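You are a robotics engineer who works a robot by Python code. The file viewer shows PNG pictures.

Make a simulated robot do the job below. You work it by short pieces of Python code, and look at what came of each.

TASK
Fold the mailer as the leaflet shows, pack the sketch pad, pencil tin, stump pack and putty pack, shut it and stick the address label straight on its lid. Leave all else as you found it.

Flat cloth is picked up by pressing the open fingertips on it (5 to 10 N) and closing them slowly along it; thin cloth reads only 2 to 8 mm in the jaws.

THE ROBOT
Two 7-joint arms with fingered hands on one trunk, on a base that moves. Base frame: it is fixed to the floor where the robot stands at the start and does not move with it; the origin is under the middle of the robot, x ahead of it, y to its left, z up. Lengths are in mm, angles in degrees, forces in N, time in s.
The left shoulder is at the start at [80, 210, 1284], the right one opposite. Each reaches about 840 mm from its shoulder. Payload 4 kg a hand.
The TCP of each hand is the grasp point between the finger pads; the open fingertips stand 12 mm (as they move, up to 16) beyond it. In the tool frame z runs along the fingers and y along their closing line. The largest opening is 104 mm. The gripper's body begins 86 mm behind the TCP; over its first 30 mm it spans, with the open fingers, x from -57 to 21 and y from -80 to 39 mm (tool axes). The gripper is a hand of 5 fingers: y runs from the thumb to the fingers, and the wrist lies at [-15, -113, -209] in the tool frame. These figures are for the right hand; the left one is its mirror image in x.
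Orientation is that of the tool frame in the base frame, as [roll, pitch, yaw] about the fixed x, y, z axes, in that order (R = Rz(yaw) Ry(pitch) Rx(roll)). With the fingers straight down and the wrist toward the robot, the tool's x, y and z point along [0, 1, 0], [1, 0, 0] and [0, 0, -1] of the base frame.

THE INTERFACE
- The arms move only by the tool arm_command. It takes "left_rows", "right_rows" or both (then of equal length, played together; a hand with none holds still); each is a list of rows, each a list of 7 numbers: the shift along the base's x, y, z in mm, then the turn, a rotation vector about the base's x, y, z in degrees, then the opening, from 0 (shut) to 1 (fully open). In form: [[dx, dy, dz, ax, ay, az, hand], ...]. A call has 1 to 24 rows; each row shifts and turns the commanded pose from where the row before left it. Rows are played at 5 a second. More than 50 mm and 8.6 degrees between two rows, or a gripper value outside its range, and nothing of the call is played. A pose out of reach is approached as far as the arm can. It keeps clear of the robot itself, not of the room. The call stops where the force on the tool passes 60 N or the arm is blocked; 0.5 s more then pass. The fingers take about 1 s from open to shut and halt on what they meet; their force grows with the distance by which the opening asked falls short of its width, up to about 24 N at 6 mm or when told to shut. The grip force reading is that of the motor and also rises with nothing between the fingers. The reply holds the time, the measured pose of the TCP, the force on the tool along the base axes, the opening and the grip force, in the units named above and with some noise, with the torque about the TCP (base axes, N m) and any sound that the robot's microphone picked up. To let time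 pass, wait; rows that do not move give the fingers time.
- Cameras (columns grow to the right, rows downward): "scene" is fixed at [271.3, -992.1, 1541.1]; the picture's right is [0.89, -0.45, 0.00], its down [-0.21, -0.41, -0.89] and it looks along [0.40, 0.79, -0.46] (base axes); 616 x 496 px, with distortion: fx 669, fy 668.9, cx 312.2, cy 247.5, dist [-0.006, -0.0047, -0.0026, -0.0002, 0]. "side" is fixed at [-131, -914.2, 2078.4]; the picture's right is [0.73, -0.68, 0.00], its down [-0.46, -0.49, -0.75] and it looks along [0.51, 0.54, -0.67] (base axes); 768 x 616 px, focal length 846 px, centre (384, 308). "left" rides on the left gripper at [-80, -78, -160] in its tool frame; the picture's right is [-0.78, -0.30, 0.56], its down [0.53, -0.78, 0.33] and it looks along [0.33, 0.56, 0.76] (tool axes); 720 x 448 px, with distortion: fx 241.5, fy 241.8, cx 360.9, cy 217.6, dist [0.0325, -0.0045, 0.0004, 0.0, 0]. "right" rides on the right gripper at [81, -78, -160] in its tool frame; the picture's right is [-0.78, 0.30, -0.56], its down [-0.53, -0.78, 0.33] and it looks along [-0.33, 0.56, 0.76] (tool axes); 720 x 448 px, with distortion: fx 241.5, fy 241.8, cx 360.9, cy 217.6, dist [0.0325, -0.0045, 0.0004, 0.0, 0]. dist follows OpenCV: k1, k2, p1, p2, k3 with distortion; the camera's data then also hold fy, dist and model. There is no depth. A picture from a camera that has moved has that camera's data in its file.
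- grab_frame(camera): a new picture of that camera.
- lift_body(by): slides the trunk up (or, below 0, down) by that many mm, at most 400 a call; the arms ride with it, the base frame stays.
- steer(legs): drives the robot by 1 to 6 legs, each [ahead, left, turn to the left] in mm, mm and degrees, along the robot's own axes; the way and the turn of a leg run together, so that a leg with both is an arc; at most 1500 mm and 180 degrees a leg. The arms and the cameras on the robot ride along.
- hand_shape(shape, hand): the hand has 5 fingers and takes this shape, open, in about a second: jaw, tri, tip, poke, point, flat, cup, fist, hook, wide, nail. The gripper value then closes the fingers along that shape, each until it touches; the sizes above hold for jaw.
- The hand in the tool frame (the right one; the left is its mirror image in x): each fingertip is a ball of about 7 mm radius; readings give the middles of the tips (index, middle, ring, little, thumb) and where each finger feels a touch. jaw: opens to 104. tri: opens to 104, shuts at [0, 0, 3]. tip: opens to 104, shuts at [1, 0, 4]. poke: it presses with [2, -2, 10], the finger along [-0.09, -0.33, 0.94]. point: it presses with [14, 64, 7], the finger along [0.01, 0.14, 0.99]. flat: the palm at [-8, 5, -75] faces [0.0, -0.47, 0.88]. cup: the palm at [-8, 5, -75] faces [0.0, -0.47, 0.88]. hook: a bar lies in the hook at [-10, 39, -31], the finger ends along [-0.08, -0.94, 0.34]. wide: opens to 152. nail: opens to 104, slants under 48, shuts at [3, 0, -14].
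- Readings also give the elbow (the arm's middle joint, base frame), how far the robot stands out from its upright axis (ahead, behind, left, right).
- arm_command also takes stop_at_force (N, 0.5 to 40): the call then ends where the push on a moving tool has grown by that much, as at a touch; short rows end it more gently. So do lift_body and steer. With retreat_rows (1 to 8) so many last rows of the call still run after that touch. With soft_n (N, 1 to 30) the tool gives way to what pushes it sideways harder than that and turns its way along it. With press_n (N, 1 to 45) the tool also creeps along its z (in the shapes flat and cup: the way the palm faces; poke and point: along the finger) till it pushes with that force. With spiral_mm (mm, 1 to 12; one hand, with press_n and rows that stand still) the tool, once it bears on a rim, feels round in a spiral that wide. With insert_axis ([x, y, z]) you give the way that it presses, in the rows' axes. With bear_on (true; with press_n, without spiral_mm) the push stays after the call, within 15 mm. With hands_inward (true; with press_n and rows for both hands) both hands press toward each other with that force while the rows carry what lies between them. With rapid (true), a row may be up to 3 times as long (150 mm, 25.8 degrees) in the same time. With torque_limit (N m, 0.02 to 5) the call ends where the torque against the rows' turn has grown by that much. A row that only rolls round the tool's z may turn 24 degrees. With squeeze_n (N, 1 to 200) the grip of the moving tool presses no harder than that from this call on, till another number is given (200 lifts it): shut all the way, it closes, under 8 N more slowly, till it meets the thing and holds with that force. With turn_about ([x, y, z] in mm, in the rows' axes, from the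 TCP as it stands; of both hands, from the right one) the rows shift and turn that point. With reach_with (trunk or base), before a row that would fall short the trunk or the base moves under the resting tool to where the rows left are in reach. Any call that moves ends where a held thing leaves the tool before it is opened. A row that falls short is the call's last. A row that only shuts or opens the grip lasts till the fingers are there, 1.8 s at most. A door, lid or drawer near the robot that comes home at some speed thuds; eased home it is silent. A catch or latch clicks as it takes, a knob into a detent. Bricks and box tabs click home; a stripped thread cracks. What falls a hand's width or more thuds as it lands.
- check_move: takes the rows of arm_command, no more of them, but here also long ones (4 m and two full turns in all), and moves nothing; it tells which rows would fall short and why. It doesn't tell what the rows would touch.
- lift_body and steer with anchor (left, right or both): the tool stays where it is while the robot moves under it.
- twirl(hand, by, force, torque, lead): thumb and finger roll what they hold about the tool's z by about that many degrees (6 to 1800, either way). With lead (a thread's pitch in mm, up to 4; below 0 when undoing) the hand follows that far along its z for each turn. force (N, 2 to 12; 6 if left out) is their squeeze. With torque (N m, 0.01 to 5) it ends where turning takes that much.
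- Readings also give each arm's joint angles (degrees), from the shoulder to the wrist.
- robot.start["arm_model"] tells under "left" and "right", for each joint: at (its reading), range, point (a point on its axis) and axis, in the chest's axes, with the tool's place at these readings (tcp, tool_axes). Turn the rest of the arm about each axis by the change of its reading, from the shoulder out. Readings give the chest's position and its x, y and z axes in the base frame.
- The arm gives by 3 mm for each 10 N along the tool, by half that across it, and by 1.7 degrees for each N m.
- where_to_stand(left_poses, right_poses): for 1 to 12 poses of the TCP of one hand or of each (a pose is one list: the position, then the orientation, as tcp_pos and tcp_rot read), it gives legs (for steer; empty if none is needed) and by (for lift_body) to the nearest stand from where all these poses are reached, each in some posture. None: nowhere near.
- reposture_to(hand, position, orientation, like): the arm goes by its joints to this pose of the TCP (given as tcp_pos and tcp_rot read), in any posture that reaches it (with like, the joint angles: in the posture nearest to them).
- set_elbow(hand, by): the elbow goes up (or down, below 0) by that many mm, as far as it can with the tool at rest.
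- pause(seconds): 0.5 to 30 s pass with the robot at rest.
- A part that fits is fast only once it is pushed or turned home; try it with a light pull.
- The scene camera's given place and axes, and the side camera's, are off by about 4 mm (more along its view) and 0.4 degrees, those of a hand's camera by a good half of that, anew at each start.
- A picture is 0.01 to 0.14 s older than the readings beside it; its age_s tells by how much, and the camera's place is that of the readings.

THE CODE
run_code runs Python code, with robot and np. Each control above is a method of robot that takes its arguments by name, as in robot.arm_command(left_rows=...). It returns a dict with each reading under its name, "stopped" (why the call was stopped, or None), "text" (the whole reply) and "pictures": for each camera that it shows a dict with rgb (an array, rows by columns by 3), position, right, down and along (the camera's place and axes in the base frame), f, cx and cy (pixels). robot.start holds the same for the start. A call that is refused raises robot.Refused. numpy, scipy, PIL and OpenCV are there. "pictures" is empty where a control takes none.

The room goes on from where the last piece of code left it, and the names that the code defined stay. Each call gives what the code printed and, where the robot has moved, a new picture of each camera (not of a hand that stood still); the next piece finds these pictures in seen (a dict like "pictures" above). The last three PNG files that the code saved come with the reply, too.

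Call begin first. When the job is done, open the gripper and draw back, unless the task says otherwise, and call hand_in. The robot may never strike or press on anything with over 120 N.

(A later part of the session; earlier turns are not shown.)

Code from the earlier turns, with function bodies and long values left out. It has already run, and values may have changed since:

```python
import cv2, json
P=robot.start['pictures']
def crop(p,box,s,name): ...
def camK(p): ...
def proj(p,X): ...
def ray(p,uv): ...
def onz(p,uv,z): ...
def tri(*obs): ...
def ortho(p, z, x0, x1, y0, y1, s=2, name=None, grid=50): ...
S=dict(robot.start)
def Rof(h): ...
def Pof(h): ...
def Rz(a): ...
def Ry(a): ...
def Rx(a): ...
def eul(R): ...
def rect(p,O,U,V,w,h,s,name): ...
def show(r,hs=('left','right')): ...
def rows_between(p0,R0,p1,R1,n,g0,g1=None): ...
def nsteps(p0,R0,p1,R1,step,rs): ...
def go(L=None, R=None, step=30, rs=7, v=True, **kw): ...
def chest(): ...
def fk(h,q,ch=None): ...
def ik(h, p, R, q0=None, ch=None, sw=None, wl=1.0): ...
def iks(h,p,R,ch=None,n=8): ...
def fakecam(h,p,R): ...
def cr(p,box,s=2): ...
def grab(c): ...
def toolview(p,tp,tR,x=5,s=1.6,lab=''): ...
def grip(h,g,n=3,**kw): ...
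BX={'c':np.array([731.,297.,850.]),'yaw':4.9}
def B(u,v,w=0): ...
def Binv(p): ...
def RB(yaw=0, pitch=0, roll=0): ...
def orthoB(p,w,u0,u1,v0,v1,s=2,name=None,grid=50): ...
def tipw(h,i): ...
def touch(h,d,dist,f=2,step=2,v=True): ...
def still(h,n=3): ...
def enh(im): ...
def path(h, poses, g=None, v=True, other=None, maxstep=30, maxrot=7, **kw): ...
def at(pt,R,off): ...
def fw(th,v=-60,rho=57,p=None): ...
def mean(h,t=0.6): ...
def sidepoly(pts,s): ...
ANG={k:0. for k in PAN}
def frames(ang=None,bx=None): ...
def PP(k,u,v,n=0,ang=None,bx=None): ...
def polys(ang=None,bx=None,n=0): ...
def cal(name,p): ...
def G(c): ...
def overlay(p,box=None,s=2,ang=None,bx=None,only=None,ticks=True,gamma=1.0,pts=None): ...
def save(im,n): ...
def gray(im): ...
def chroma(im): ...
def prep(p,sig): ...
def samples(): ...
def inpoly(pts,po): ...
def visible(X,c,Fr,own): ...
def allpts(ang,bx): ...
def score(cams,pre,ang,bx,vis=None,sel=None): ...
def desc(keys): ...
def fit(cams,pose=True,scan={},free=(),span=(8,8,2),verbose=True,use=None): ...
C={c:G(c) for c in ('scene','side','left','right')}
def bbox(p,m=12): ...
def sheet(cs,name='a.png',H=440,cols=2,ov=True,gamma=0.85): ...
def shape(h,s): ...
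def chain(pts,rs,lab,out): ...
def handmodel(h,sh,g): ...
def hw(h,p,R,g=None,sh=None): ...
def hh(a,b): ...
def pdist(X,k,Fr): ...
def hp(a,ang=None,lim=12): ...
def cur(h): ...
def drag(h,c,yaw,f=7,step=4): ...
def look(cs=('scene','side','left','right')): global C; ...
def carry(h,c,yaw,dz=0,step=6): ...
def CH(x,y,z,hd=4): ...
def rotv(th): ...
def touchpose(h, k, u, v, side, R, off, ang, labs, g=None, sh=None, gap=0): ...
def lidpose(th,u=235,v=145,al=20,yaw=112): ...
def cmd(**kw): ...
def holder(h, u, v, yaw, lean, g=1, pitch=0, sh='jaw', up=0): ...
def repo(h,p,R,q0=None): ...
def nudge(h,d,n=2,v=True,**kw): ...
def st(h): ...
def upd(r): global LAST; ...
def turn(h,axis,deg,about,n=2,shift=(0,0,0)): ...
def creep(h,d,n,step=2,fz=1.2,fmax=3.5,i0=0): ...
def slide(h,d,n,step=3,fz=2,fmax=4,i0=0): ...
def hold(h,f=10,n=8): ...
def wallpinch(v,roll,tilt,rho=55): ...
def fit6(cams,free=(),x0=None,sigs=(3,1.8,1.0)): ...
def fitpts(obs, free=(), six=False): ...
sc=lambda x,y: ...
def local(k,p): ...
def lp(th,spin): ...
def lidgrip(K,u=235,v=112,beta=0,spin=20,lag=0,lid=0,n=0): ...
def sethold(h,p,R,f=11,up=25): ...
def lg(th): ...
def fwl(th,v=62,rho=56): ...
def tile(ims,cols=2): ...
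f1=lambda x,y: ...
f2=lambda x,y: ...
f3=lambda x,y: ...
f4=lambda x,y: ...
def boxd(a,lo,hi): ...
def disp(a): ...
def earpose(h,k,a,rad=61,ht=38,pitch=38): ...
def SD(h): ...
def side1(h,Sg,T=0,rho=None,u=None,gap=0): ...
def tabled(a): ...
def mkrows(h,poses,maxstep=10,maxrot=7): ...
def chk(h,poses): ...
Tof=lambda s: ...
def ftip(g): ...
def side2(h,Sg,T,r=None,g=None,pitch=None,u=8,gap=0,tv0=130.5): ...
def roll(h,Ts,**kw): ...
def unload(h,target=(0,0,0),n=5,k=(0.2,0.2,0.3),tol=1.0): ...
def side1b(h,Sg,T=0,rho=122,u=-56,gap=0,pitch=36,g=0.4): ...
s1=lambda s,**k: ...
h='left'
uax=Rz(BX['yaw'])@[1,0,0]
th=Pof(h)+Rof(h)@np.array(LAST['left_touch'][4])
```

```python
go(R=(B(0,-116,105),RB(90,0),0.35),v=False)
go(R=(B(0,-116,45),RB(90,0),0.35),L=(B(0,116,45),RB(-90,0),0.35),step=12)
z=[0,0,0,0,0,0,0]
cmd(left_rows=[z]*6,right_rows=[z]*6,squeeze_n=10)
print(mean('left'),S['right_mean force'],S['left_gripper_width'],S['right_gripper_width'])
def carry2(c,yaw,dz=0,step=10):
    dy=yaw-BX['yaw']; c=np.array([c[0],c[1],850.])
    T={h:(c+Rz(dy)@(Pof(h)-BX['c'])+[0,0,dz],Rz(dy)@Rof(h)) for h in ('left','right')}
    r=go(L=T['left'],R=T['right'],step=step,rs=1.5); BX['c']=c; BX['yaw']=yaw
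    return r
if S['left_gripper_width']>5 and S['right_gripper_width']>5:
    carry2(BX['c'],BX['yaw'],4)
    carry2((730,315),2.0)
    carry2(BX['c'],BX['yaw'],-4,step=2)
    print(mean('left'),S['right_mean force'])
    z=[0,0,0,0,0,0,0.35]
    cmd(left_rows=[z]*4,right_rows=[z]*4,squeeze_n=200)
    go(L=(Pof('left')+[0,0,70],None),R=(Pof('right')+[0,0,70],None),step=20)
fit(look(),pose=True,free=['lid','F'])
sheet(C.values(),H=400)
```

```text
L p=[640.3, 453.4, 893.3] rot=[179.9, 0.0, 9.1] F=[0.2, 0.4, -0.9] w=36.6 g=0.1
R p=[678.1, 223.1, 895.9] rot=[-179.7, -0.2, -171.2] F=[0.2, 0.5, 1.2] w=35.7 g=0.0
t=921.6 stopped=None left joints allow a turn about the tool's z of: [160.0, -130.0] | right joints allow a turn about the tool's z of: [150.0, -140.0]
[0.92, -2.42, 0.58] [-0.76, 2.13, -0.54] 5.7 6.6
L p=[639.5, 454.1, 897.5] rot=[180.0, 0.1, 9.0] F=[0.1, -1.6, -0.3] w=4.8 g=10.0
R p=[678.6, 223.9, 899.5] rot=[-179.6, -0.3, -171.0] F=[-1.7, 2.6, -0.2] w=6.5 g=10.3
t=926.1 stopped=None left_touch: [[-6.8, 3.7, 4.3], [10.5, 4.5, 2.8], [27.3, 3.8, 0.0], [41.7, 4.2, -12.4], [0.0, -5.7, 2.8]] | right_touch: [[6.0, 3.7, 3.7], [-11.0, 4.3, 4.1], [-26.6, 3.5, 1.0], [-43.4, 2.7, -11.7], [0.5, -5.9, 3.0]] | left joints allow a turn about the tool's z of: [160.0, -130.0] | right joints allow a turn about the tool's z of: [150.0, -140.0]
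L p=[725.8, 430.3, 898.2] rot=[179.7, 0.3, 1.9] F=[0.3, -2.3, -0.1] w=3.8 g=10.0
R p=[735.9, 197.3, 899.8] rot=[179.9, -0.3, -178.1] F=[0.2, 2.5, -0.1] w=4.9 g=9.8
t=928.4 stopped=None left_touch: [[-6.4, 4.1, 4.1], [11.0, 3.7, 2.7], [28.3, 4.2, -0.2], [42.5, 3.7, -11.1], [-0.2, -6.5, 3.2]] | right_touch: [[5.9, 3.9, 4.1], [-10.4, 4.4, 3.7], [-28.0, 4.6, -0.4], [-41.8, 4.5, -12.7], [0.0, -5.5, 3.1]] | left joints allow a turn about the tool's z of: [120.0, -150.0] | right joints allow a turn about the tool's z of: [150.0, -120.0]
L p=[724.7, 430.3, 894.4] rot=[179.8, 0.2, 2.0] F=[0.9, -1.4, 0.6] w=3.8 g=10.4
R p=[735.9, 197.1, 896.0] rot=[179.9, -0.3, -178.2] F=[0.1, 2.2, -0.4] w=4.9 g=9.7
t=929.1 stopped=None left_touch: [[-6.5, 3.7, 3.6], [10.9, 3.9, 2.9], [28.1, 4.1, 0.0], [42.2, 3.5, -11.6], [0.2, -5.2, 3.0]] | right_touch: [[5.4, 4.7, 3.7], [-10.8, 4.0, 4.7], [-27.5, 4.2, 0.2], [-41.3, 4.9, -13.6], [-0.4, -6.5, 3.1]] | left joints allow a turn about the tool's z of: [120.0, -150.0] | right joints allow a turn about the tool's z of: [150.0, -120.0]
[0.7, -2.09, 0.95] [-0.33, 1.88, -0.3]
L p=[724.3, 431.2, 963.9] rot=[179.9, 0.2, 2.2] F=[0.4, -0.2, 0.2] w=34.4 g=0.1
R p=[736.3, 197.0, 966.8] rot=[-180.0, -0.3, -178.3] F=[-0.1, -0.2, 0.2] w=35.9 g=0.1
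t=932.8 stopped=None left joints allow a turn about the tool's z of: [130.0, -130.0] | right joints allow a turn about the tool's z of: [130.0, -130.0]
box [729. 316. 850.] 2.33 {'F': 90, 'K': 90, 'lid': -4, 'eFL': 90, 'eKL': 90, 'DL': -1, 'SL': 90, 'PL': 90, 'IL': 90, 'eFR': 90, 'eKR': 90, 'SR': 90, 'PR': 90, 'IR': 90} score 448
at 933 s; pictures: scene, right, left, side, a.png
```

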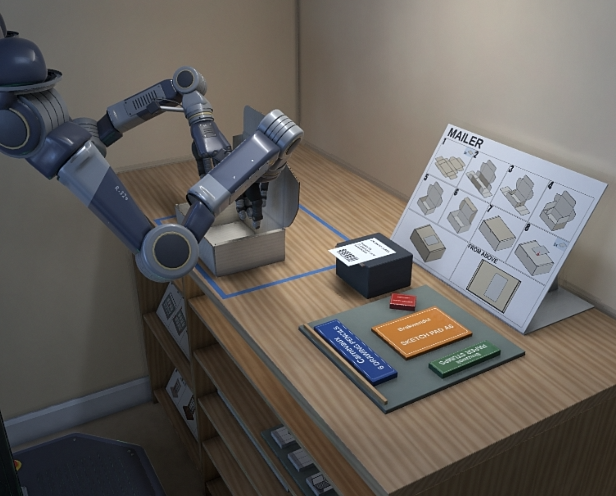

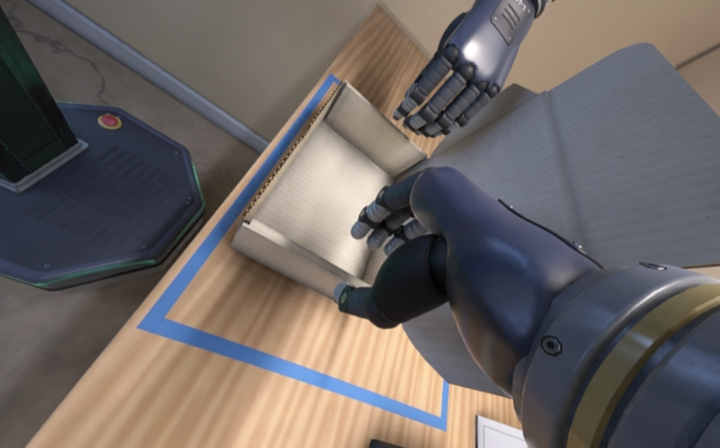

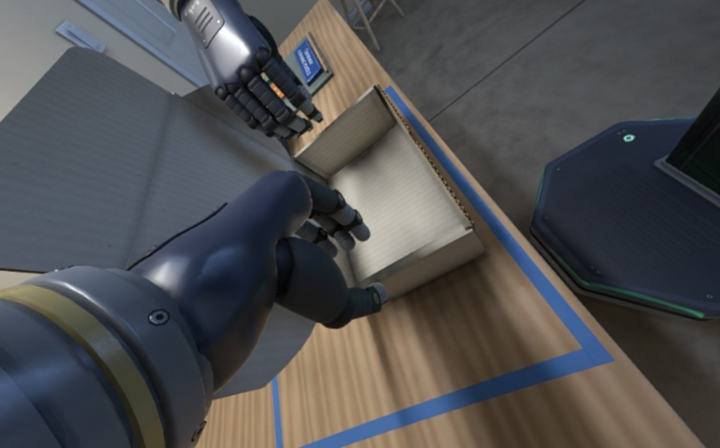

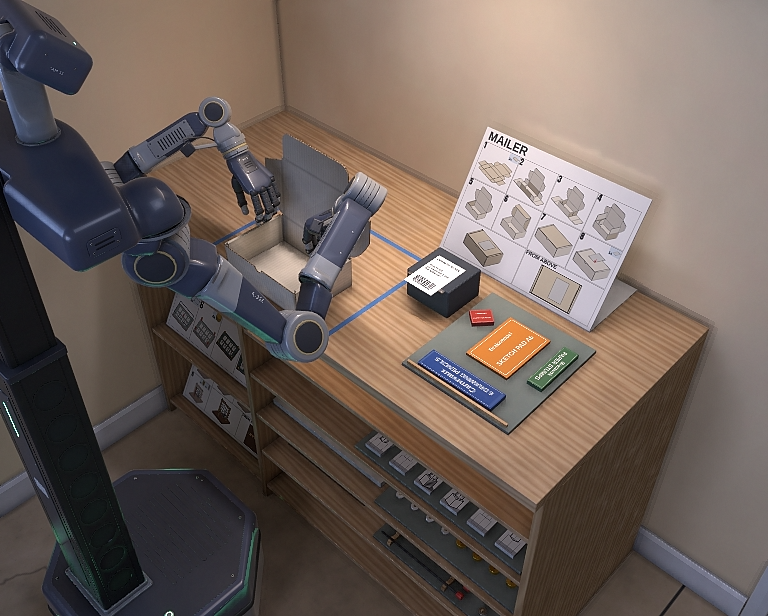

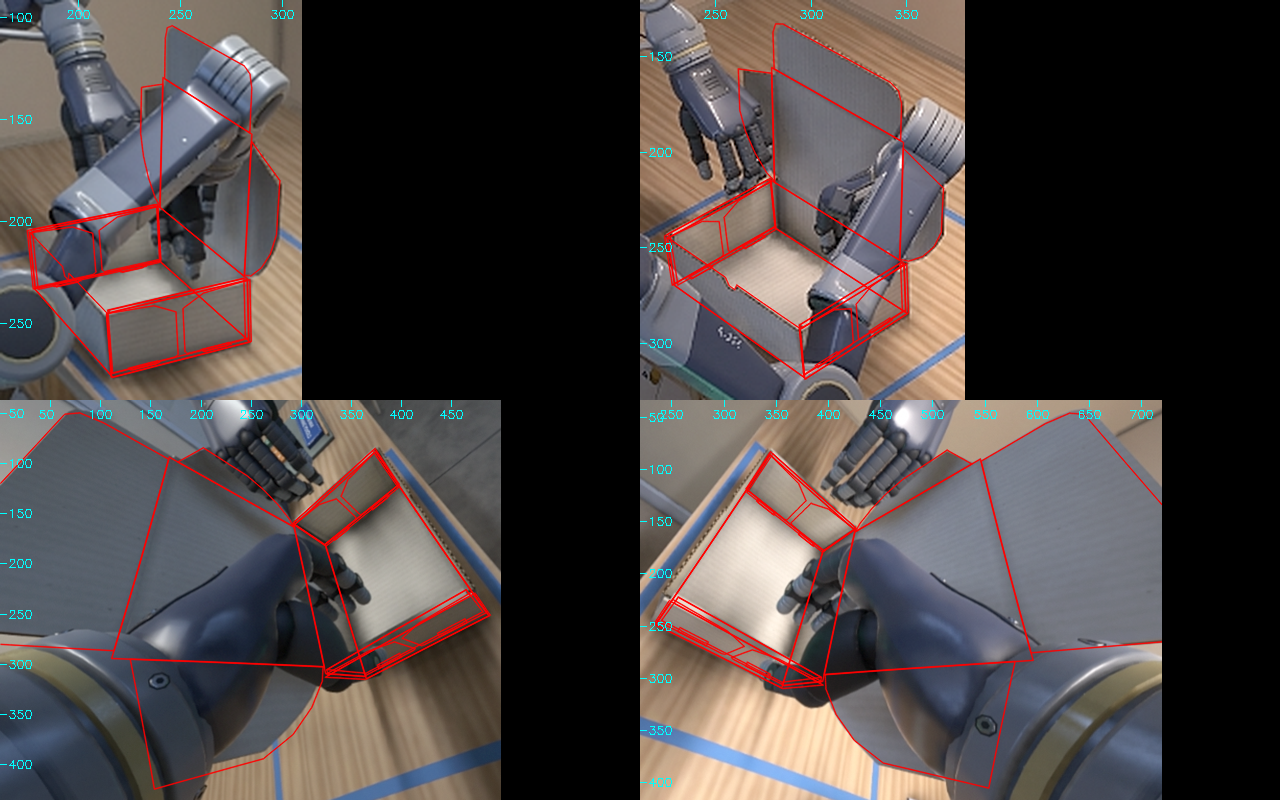

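```python
go(L=([600,500,1040],RD0:=Rz(-55)@RB(-BX['yaw'],15),0.5),R=([660,120,1040],Rz(55)@RB(-BX['yaw'],10),0.5))
go(L=([560,560,1060],None))
st('left'); st('right')
r=upd(robot.steer(legs=[[20,-200,-2.7]])); print(r['stopped'],S['robot x, y, heading'],Pof('left'),Pof('right'))
def RW(yaw=0,pitch=0,roll=0): return Rz(-BX['yaw'])@RB(yaw,pitch,roll)
print(np.round(RW(0),2))
go(R=([720,-170,1000],RW(10,0),1.0))
st('right')
VA=look()
save(cr(C['right'],(0,0,720,448),2),'a.png')
```

```text
L p=[600.4, 499.0, 1041.5] rot=[164.7, -0.1, 35.4] F=[-0.2, 1.3, 0.7] w=51.5 g=0.1
R p=[658.1, 119.4, 1040.1] rot=[170.3, 0.0, 144.8] F=[-0.4, -0.3, -0.5] w=49.9 g=0.0
t=934.5 stopped=None left joints allow a turn about the tool's z of: [190.0, -50.0] | right joints allow a turn about the tool's z of: [80.0, -170.0]
L p=[559.8, 561.8, 1057.2] rot=[164.7, 0.0, 35.4] F=[-0.3, -0.3, 0.5] w=51.5 g=0.1
t=935.5 stopped=None left joints allow a turn about the tool's z of: [190.0, -40.0]
left [ 559.8  561.8 1057.2] [164.7, 0.0, 35.4] F [0.26, -0.36, 0.39] touch None tips [-5.9, 32.8, 3.7] [0.0, -34.2, 3.3] q [77.3, 26.2, -38.7, 127.9, 84.7, -112.5, -36.4]
right [ 659.   120.1 1038.8] [170.3, -0.1, 145.0] F [0.13, 0.46, -0.03] touch None tips [6.0, 33.7, 4.0] [0.2, -33.5, 2.7] q [62.3, 33.1, -38.0, 116.3, 70.1, -105.1, -34.6]
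None [272.5, 126.0, 0.4] [ 594.6  344.2 1056.4] [ 676.6 -101.7 1037.9]
[[-0.  1.  0.]
 [ 1. -0.  0.]
 [ 0.  0. -1.]]
R p=[720.2, -170.5, 1002.7] rot=[-179.9, 0.1, 99.9] F=[-0.7, 0.8, 0.2] w=98.0 g=0.0
t=939.4 stopped=None right joints allow a turn about the tool's z of: [60.0, -190.0]
right [ 720.2 -170.5 1002.7] [-179.9, 0.1, 99.9] F [0.13, 0.46, -0.03] touch None tips [5.7, 58.5, 3.2] [0.1, -58.9, 2.4] q [59.4, 30.9, -40.9, 115.9, 35.3, -99.7, -7.4]
at 939 s; pictures: scene, right, left, side, a.png
```

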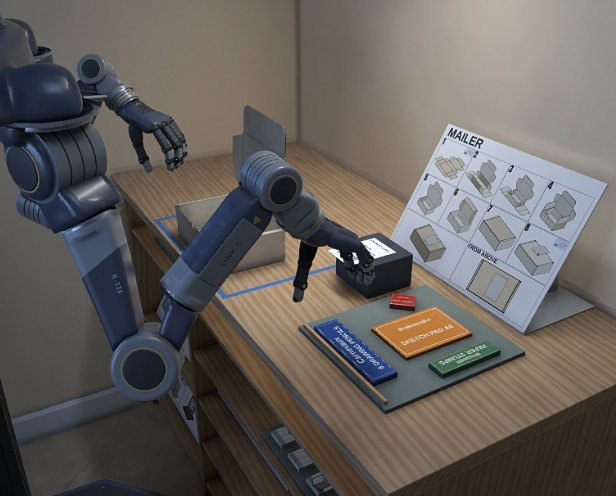

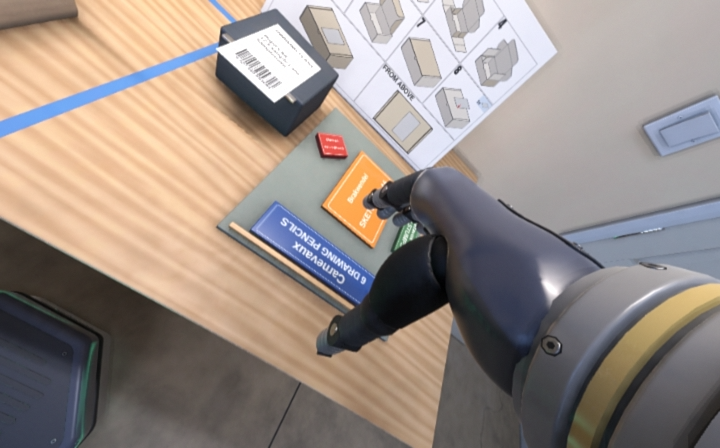

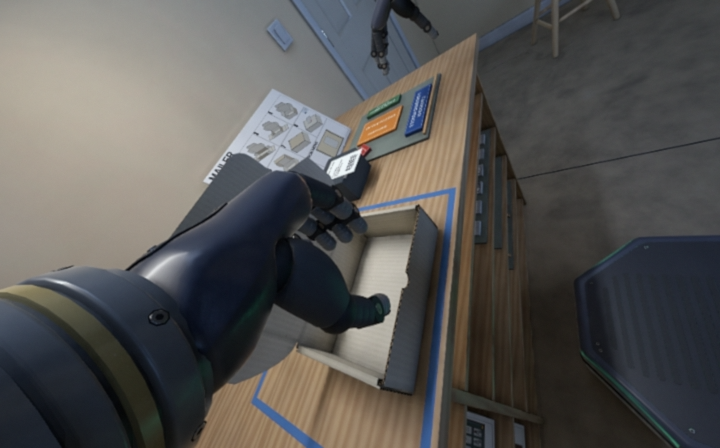

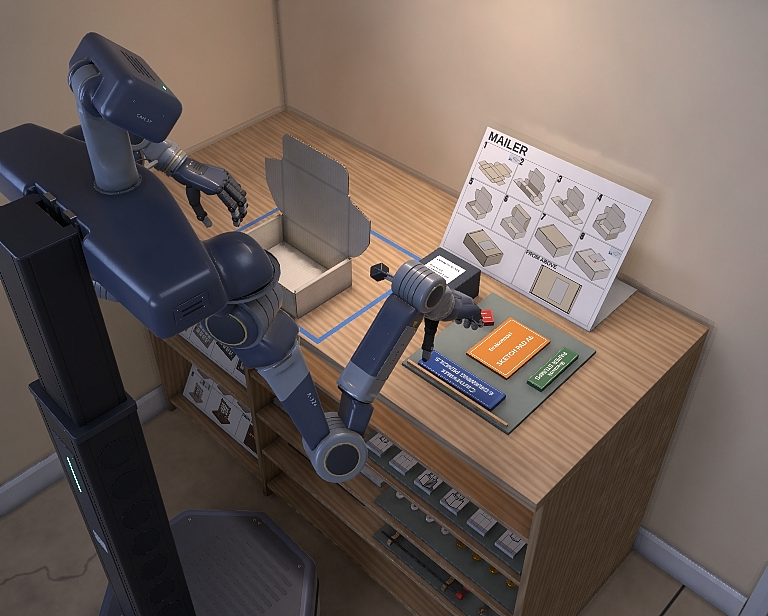

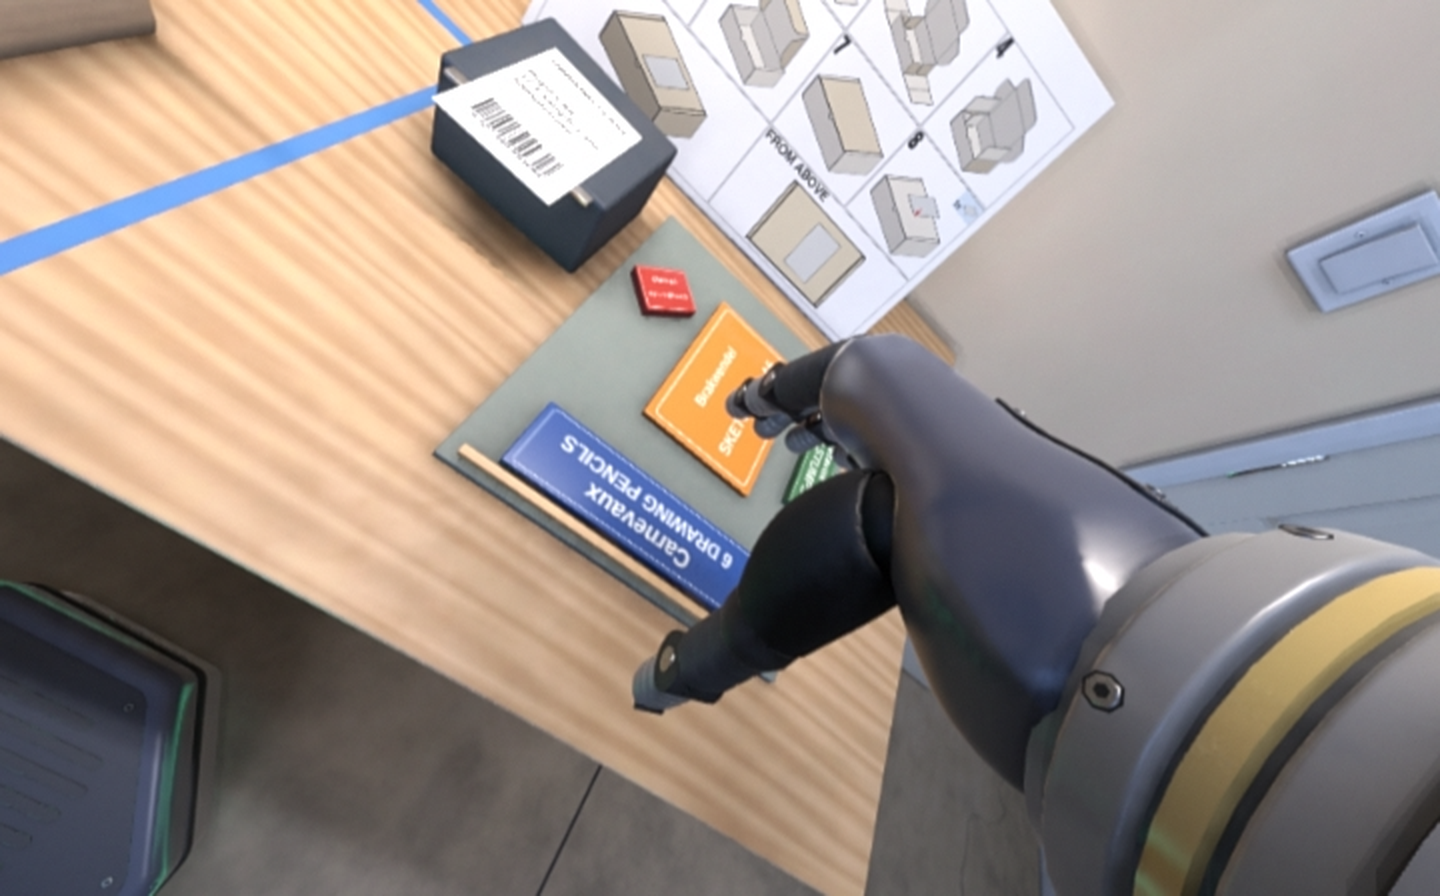

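```python
go(R=([800,-300,935],RW(15,0),1.0)); st('right'); print(S['right_elbow'])
VB=G('right')
go(R=([900,-300,935],RW(25,0),1.0)); st('right'); print(S['right_elbow'])
VC=G('right')
save(tile([ortho(v,865,700,1060,-350,-20,2) for v in (VA[3],VB,VC,P['side'] if 'side' in P else VA[1])]),'a.png')
save(np.vstack([cr(VB,(100,0,600,400),2),cr(VC,(100,0,600,400),2)]),'b.png')
```

```text
R p=[798.2, -300.2, 934.6] rot=[179.9, -0.1, 105.3] F=[0.0, -0.6, -1.0] w=98.0 g=0.1
t=941.1 stopped=None right joints allow a turn about the tool's z of: [190.0, -90.0]
right [ 798.2 -300.2  934.6] [179.9, -0.1, 105.3] F [0.13, 0.46, -0.03] touch None tips [5.7, 58.5, 3.2] [0.1, -58.9, 2.4] q [60.6, 41.6, -36.1, 78.7, 46.6, -81.7, -34.1]
[437.3, -252.0, 1014.0]
R p=[899.6, -299.3, 932.7] rot=[180.0, 0.1, 114.6] F=[-0.2, -0.2, -0.4] w=98.0 g=0.0
t=942.5 stopped=None right joints allow a turn about the tool's z of: [140.0, -30.0]
right [ 899.6 -299.3  932.7] [180.0, 0.1, 114.6] F [0.13, 0.46, -0.03] touch None tips [5.7, 58.5, 3.2] [0.1, -58.9, 2.4] q [44.7, 58.7, -33.0, 46.4, 54.8, -73.0, -47.4]
[524.3, -264.1, 1080.1]
at 943 s; pictures: scene, right, side, a.png, b.png
```

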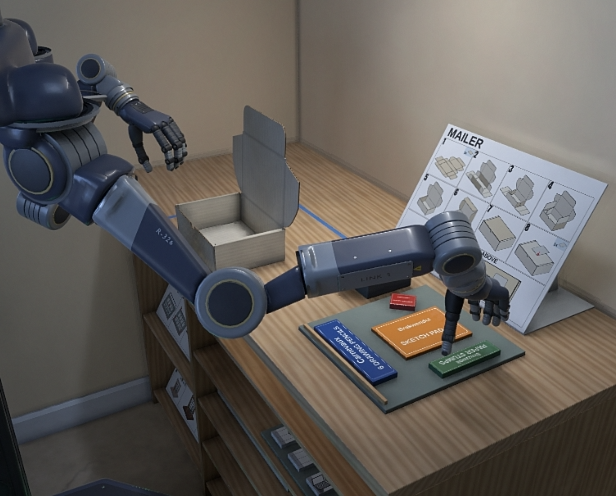

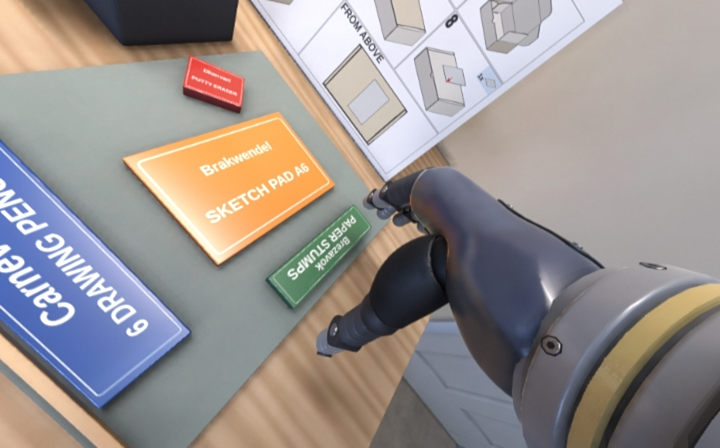

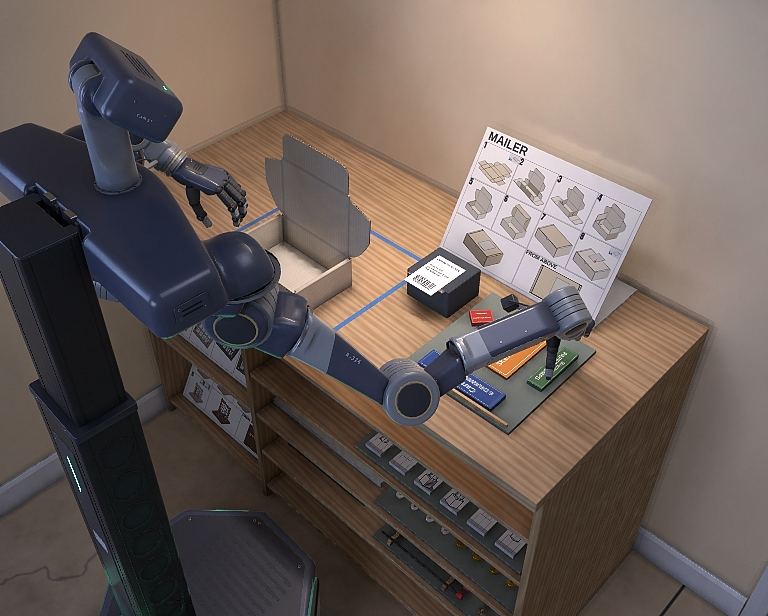

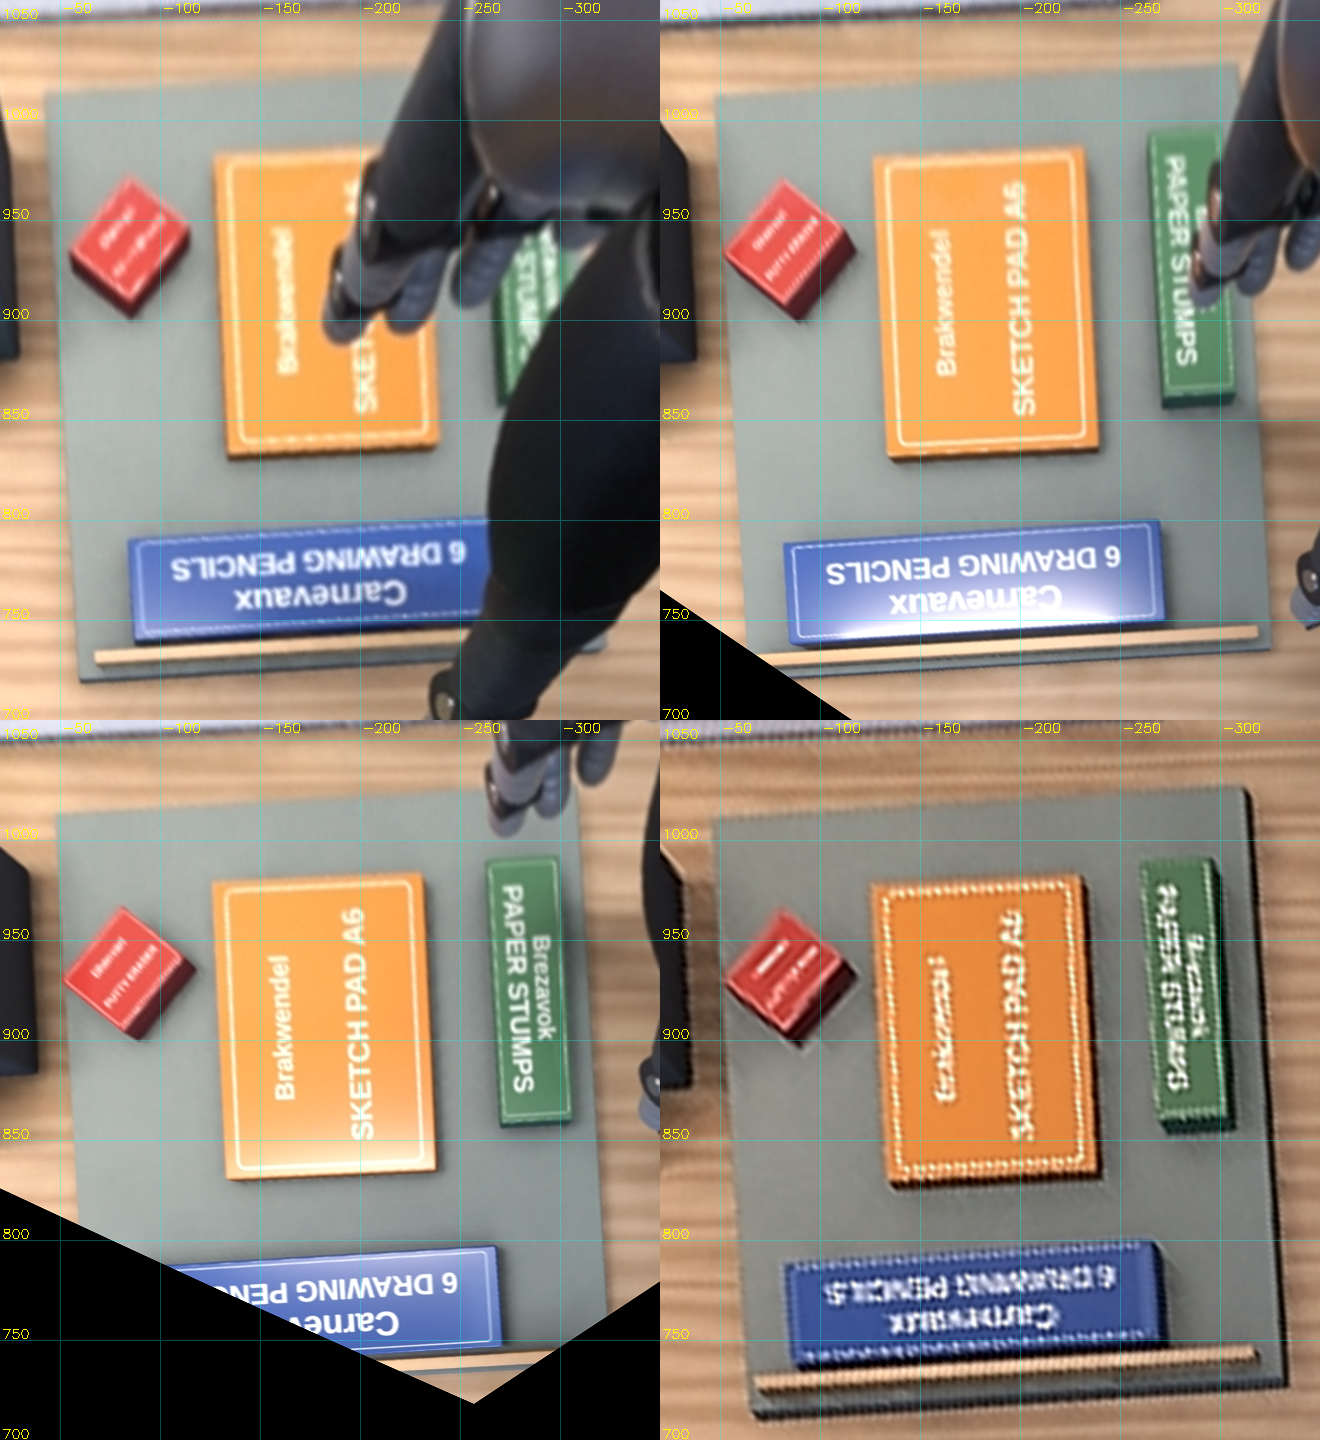

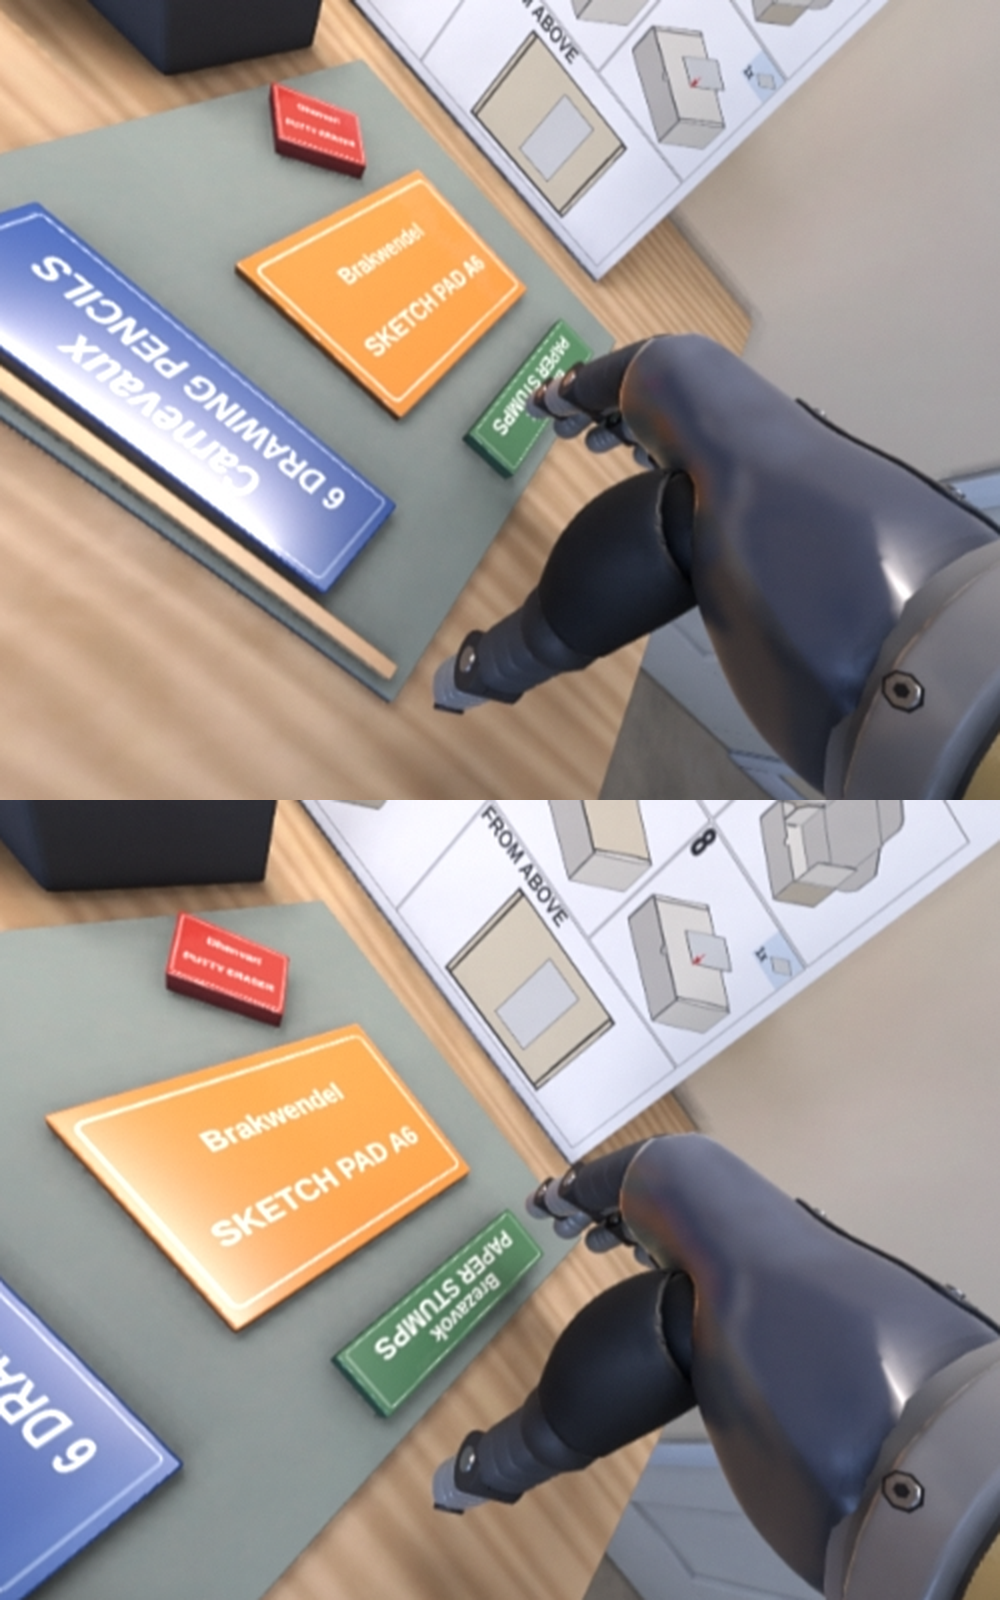

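```python
def zscan(a,b,box,zs):
    out=[]
    for z in zs:
        A_=ortho(a,z,*box,2,grid=0).astype(float).mean(2); B_=ortho(b,z,*box,2,grid=0).astype(float).mean(2)
        A_=cv2.GaussianBlur(A_,(0,0),1.5)-cv2.GaussianBlur(A_,(0,0),8); B_=cv2.GaussianBlur(B_,(0,0),1.5)-cv2.GaussianBlur(B_,(0,0),8)
        out.append((A_*B_).sum()/np.sqrt((A_**2).sum()*(B_**2).sum()))
    i=int(np.argmax(out)); return zs[i],round(out[i],2)
zs=np.arange(848,885,0.5); SD0=P['side']; SC0=P['scene']
for n,box in dict(pad=(850,970,-215,-145),tin=(755,790,-255,-110),stump=(870,985,-295,-272),putty=(922,950,-95,-66),batten=(728,744,-315,-200)).items():
    print(n,[zscan(a,b,box,zs) for a,b in ((VB,VC),(VB,SD0),(VC,SD0),(VA[3],VB),(VB,SC0),(VC,SC0))])
save(tile([cr(VB,(180,220,340,380),5),cr(SD0,(470,380,550,440),10),cr(SC0,(350,355,430,420),10),cr(VA[3],(200,180,320,280),7)]),'a.png')
```

```text
pad [(np.float64(871.0), np.float64(0.95)), (np.float64(869.5), np.float64(0.36)), (np.float64(864.5), np.float64(0.8)), (np.float64(866.0), np.float64(0.41)), (np.float64(858.5), np.float64(0.34)), (np.float64(856.0), np.float64(0.37))]
tin [(np.float64(872.0), np.float64(0.53)), (np.float64(866.5), np.float64(0.64)), (np.float64(868.5), np.float64(0.53)), (np.float64(870.0), np.float64(0.68)), (np.float64(876.0), np.float64(0.25)), (np.float64(855.5), np.float64(0.24))]
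stump [(np.float64(875.5), np.float64(0.71)), (np.float64(872.5), np.float64(0.43)), (np.float64(870.0), np.float64(0.78)), (np.float64(869.0), np.float64(0.41)), (np.float64(865.0), np.float64(0.42)), (np.float64(863.5), np.float64(0.43))]
putty [(np.float64(874.0), np.float64(0.97)), (np.float64(883.0), np.float64(0.92)), (np.float64(860.0), np.float64(0.87)), (np.float64(868.5), np.float64(0.91)), (np.float64(859.0), np.float64(0.62)), (np.float64(864.5), np.float64(0.47))]
batten [(np.float64(868.5), np.float64(0.54)), (np.float64(865.0), np.float64(0.92)), (np.float64(866.5), np.float64(0.56)), (np.float64(873.0), np.float64(0.75)), (np.float64(866.0), np.float64(0.44)), (np.float64(854.5), np.float64(0.67))]
at 943 s; pictures: a.png
```

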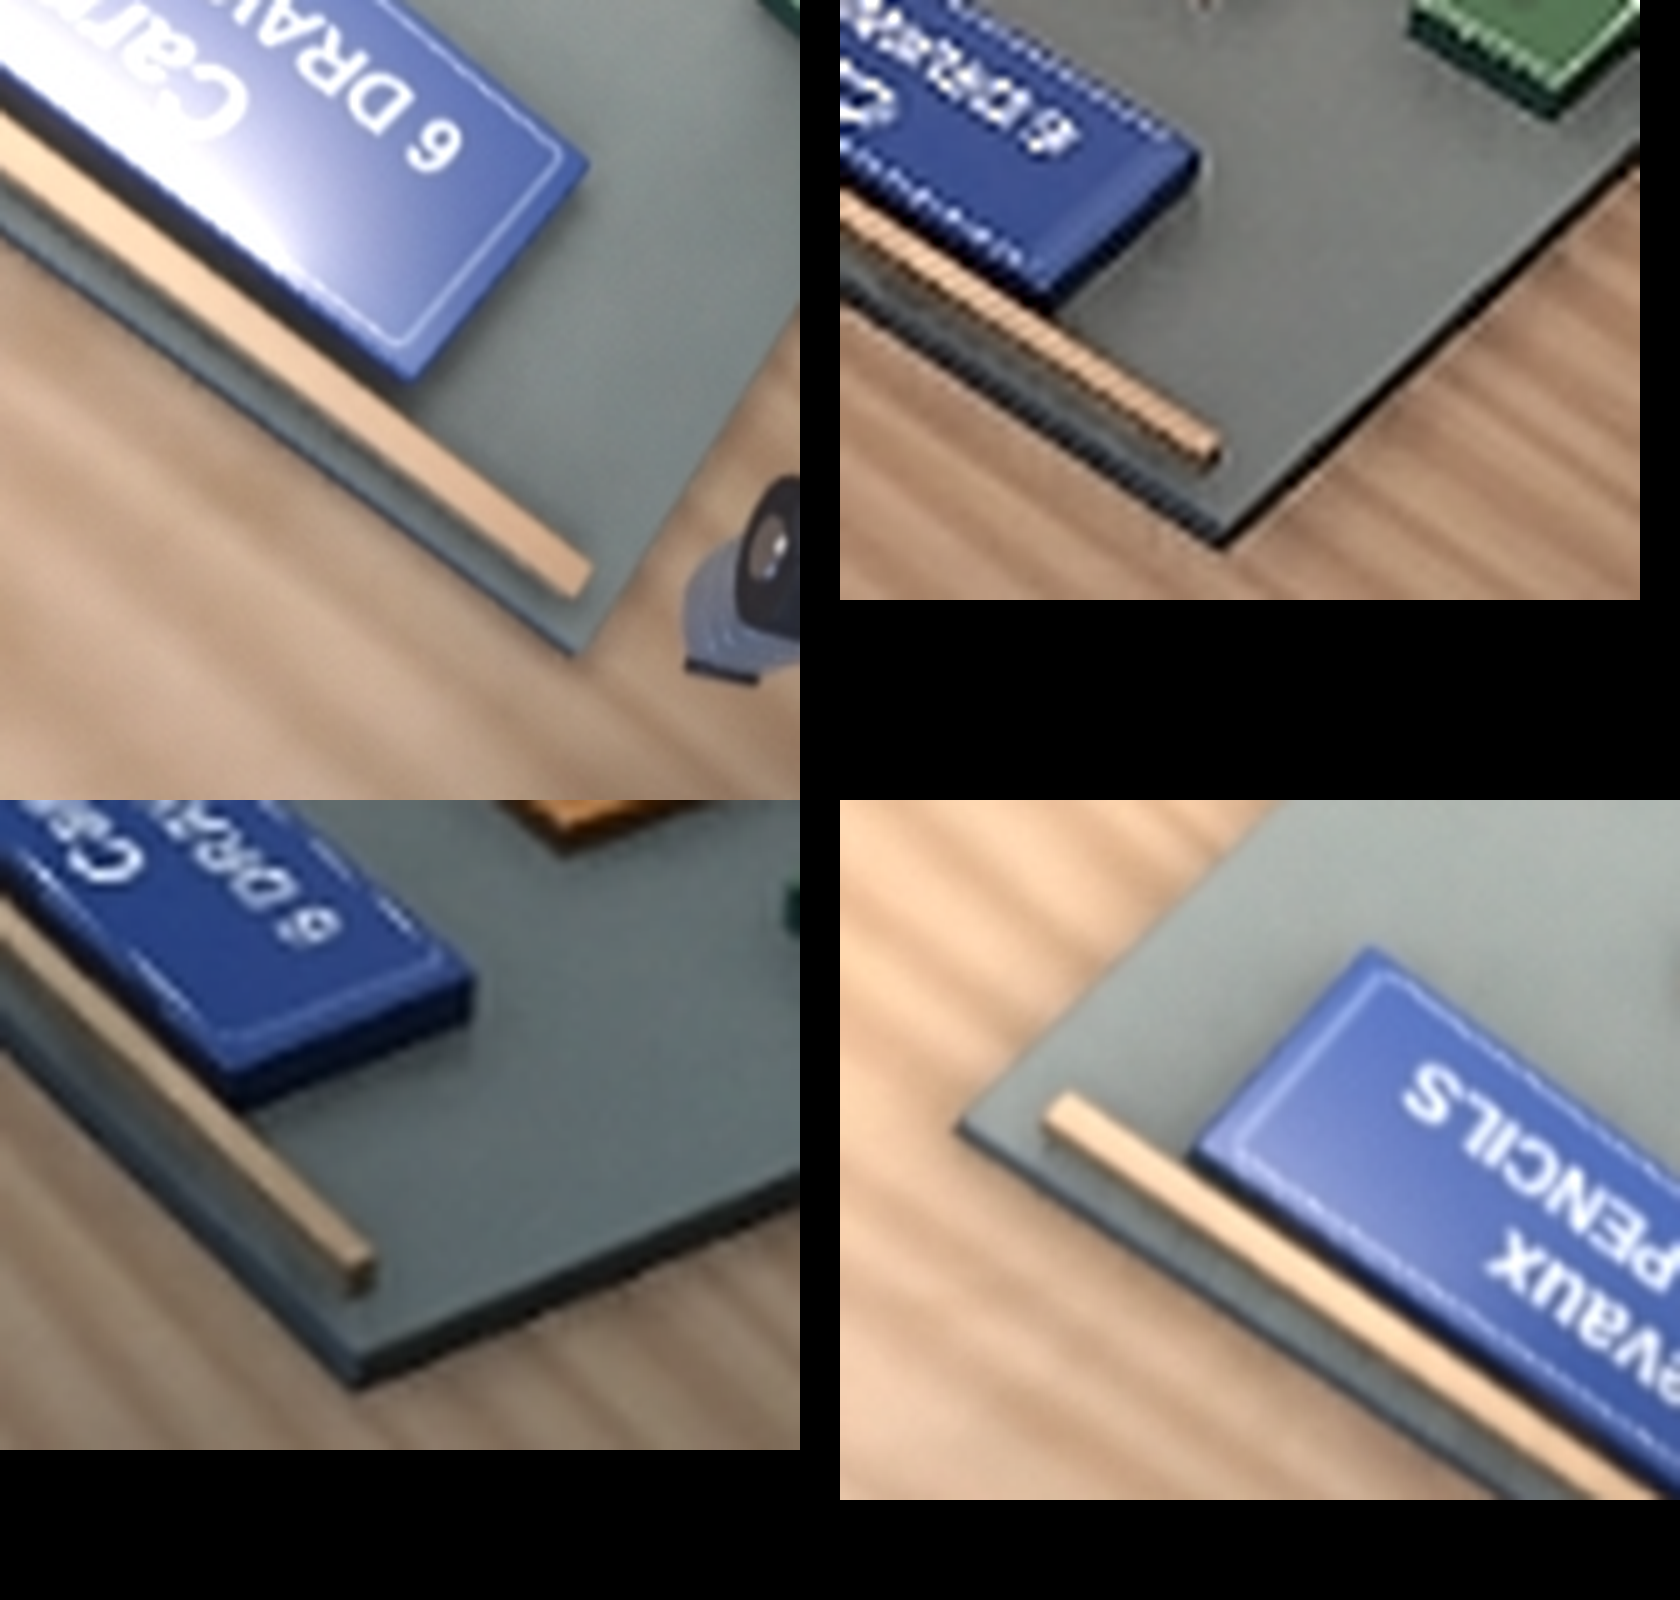

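```python
h='right'
go(R=([880,-200,960],RW(50,0),0.5))
shape(h,'wide')
PADC=np.array([907,-182.]); PADY=2.7
pg=np.r_[PADC+Rz(PADY)[:2,:2]@[-17,0],858]
chk(h,[(pg+[0,0,60],RW(90+PADY)),(pg+[0,0,10],RW(90+PADY))])
go(R=(pg+[0,0,60],RW(90+PADY),0.78)); grip(h,0.78,4); st(h); print(S['right_fingertips'],S['right_gripper_width'],S['right_elbow'])
look(); save(tile([cr(C['right'],(200,80,520,400),2),cr(C['scene'],(340,240,500,400),4)]),'a.png')
```

```text
R p=[879.7, -202.1, 959.9] rot=[-179.8, 0.1, 140.2] F=[0.2, 0.5, -0.3] w=51.6 g=0.1
t=943.8 stopped=None right joints allow a turn about the tool's z of: [180.0, -40.0]
row 4: joint 4 at its end (1 is at the shoulder); short by 4.0 mm and 3.0 degrees; the last pose is in reach with the trunk moved by -100.0 mm; with reach_with the robot looks for a place from which the rows are in reach)
right fingertips at the last pose, as now bent (base frame): [[881.0, -99.0, 883.0], [898.0, -99.0, 880.0], [915.0, -99.0, 885.0], [933.0, -106.0, 902.0], [896.0, -263.0, 883.0]]
!! None ['right hand out of reach, approached as far as the arm can: row 7 (row 7: joint 4 at its end (1 is at the shoulder); short by 4.0 mm and 3.0 degrees)']
R p=[889.4, -182.2, 920.7] rot=[179.9, 0.0, 179.6] F=[0.2, 0.8, 0.3] w=118.5 g=0.0
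t=946.7 stopped=None right hand out of reach, approached as far as the arm can: row 7 (row 7: joint 4 at its end (1 is at the shoulder); short by 4.0 mm and 3.0 degrees) | right joints allow a turn about the tool's z of: [210.0, 0.0]
right [ 889.4 -182.   920.6] [179.9, -0.1, 179.6] F [-0.01, 0.06, 0.08] touch None tips [6.4, 66.2, -2.5] [-0.3, -67.3, -1.9] q [22.5, 77.4, -35.9, 3.4, 70.2, -93.6, -111.7]
[[6.4, 66.2, -2.5], [-10.6, 67.2, -0.2], [-28.2, 66.0, -4.5], [-42.2, 60.5, -20.7], [-0.3, -67.3, -1.9]] 118.5 [617.4, -204.4, 1166.8]
at 948 s; pictures: scene, right, side, a.png
```

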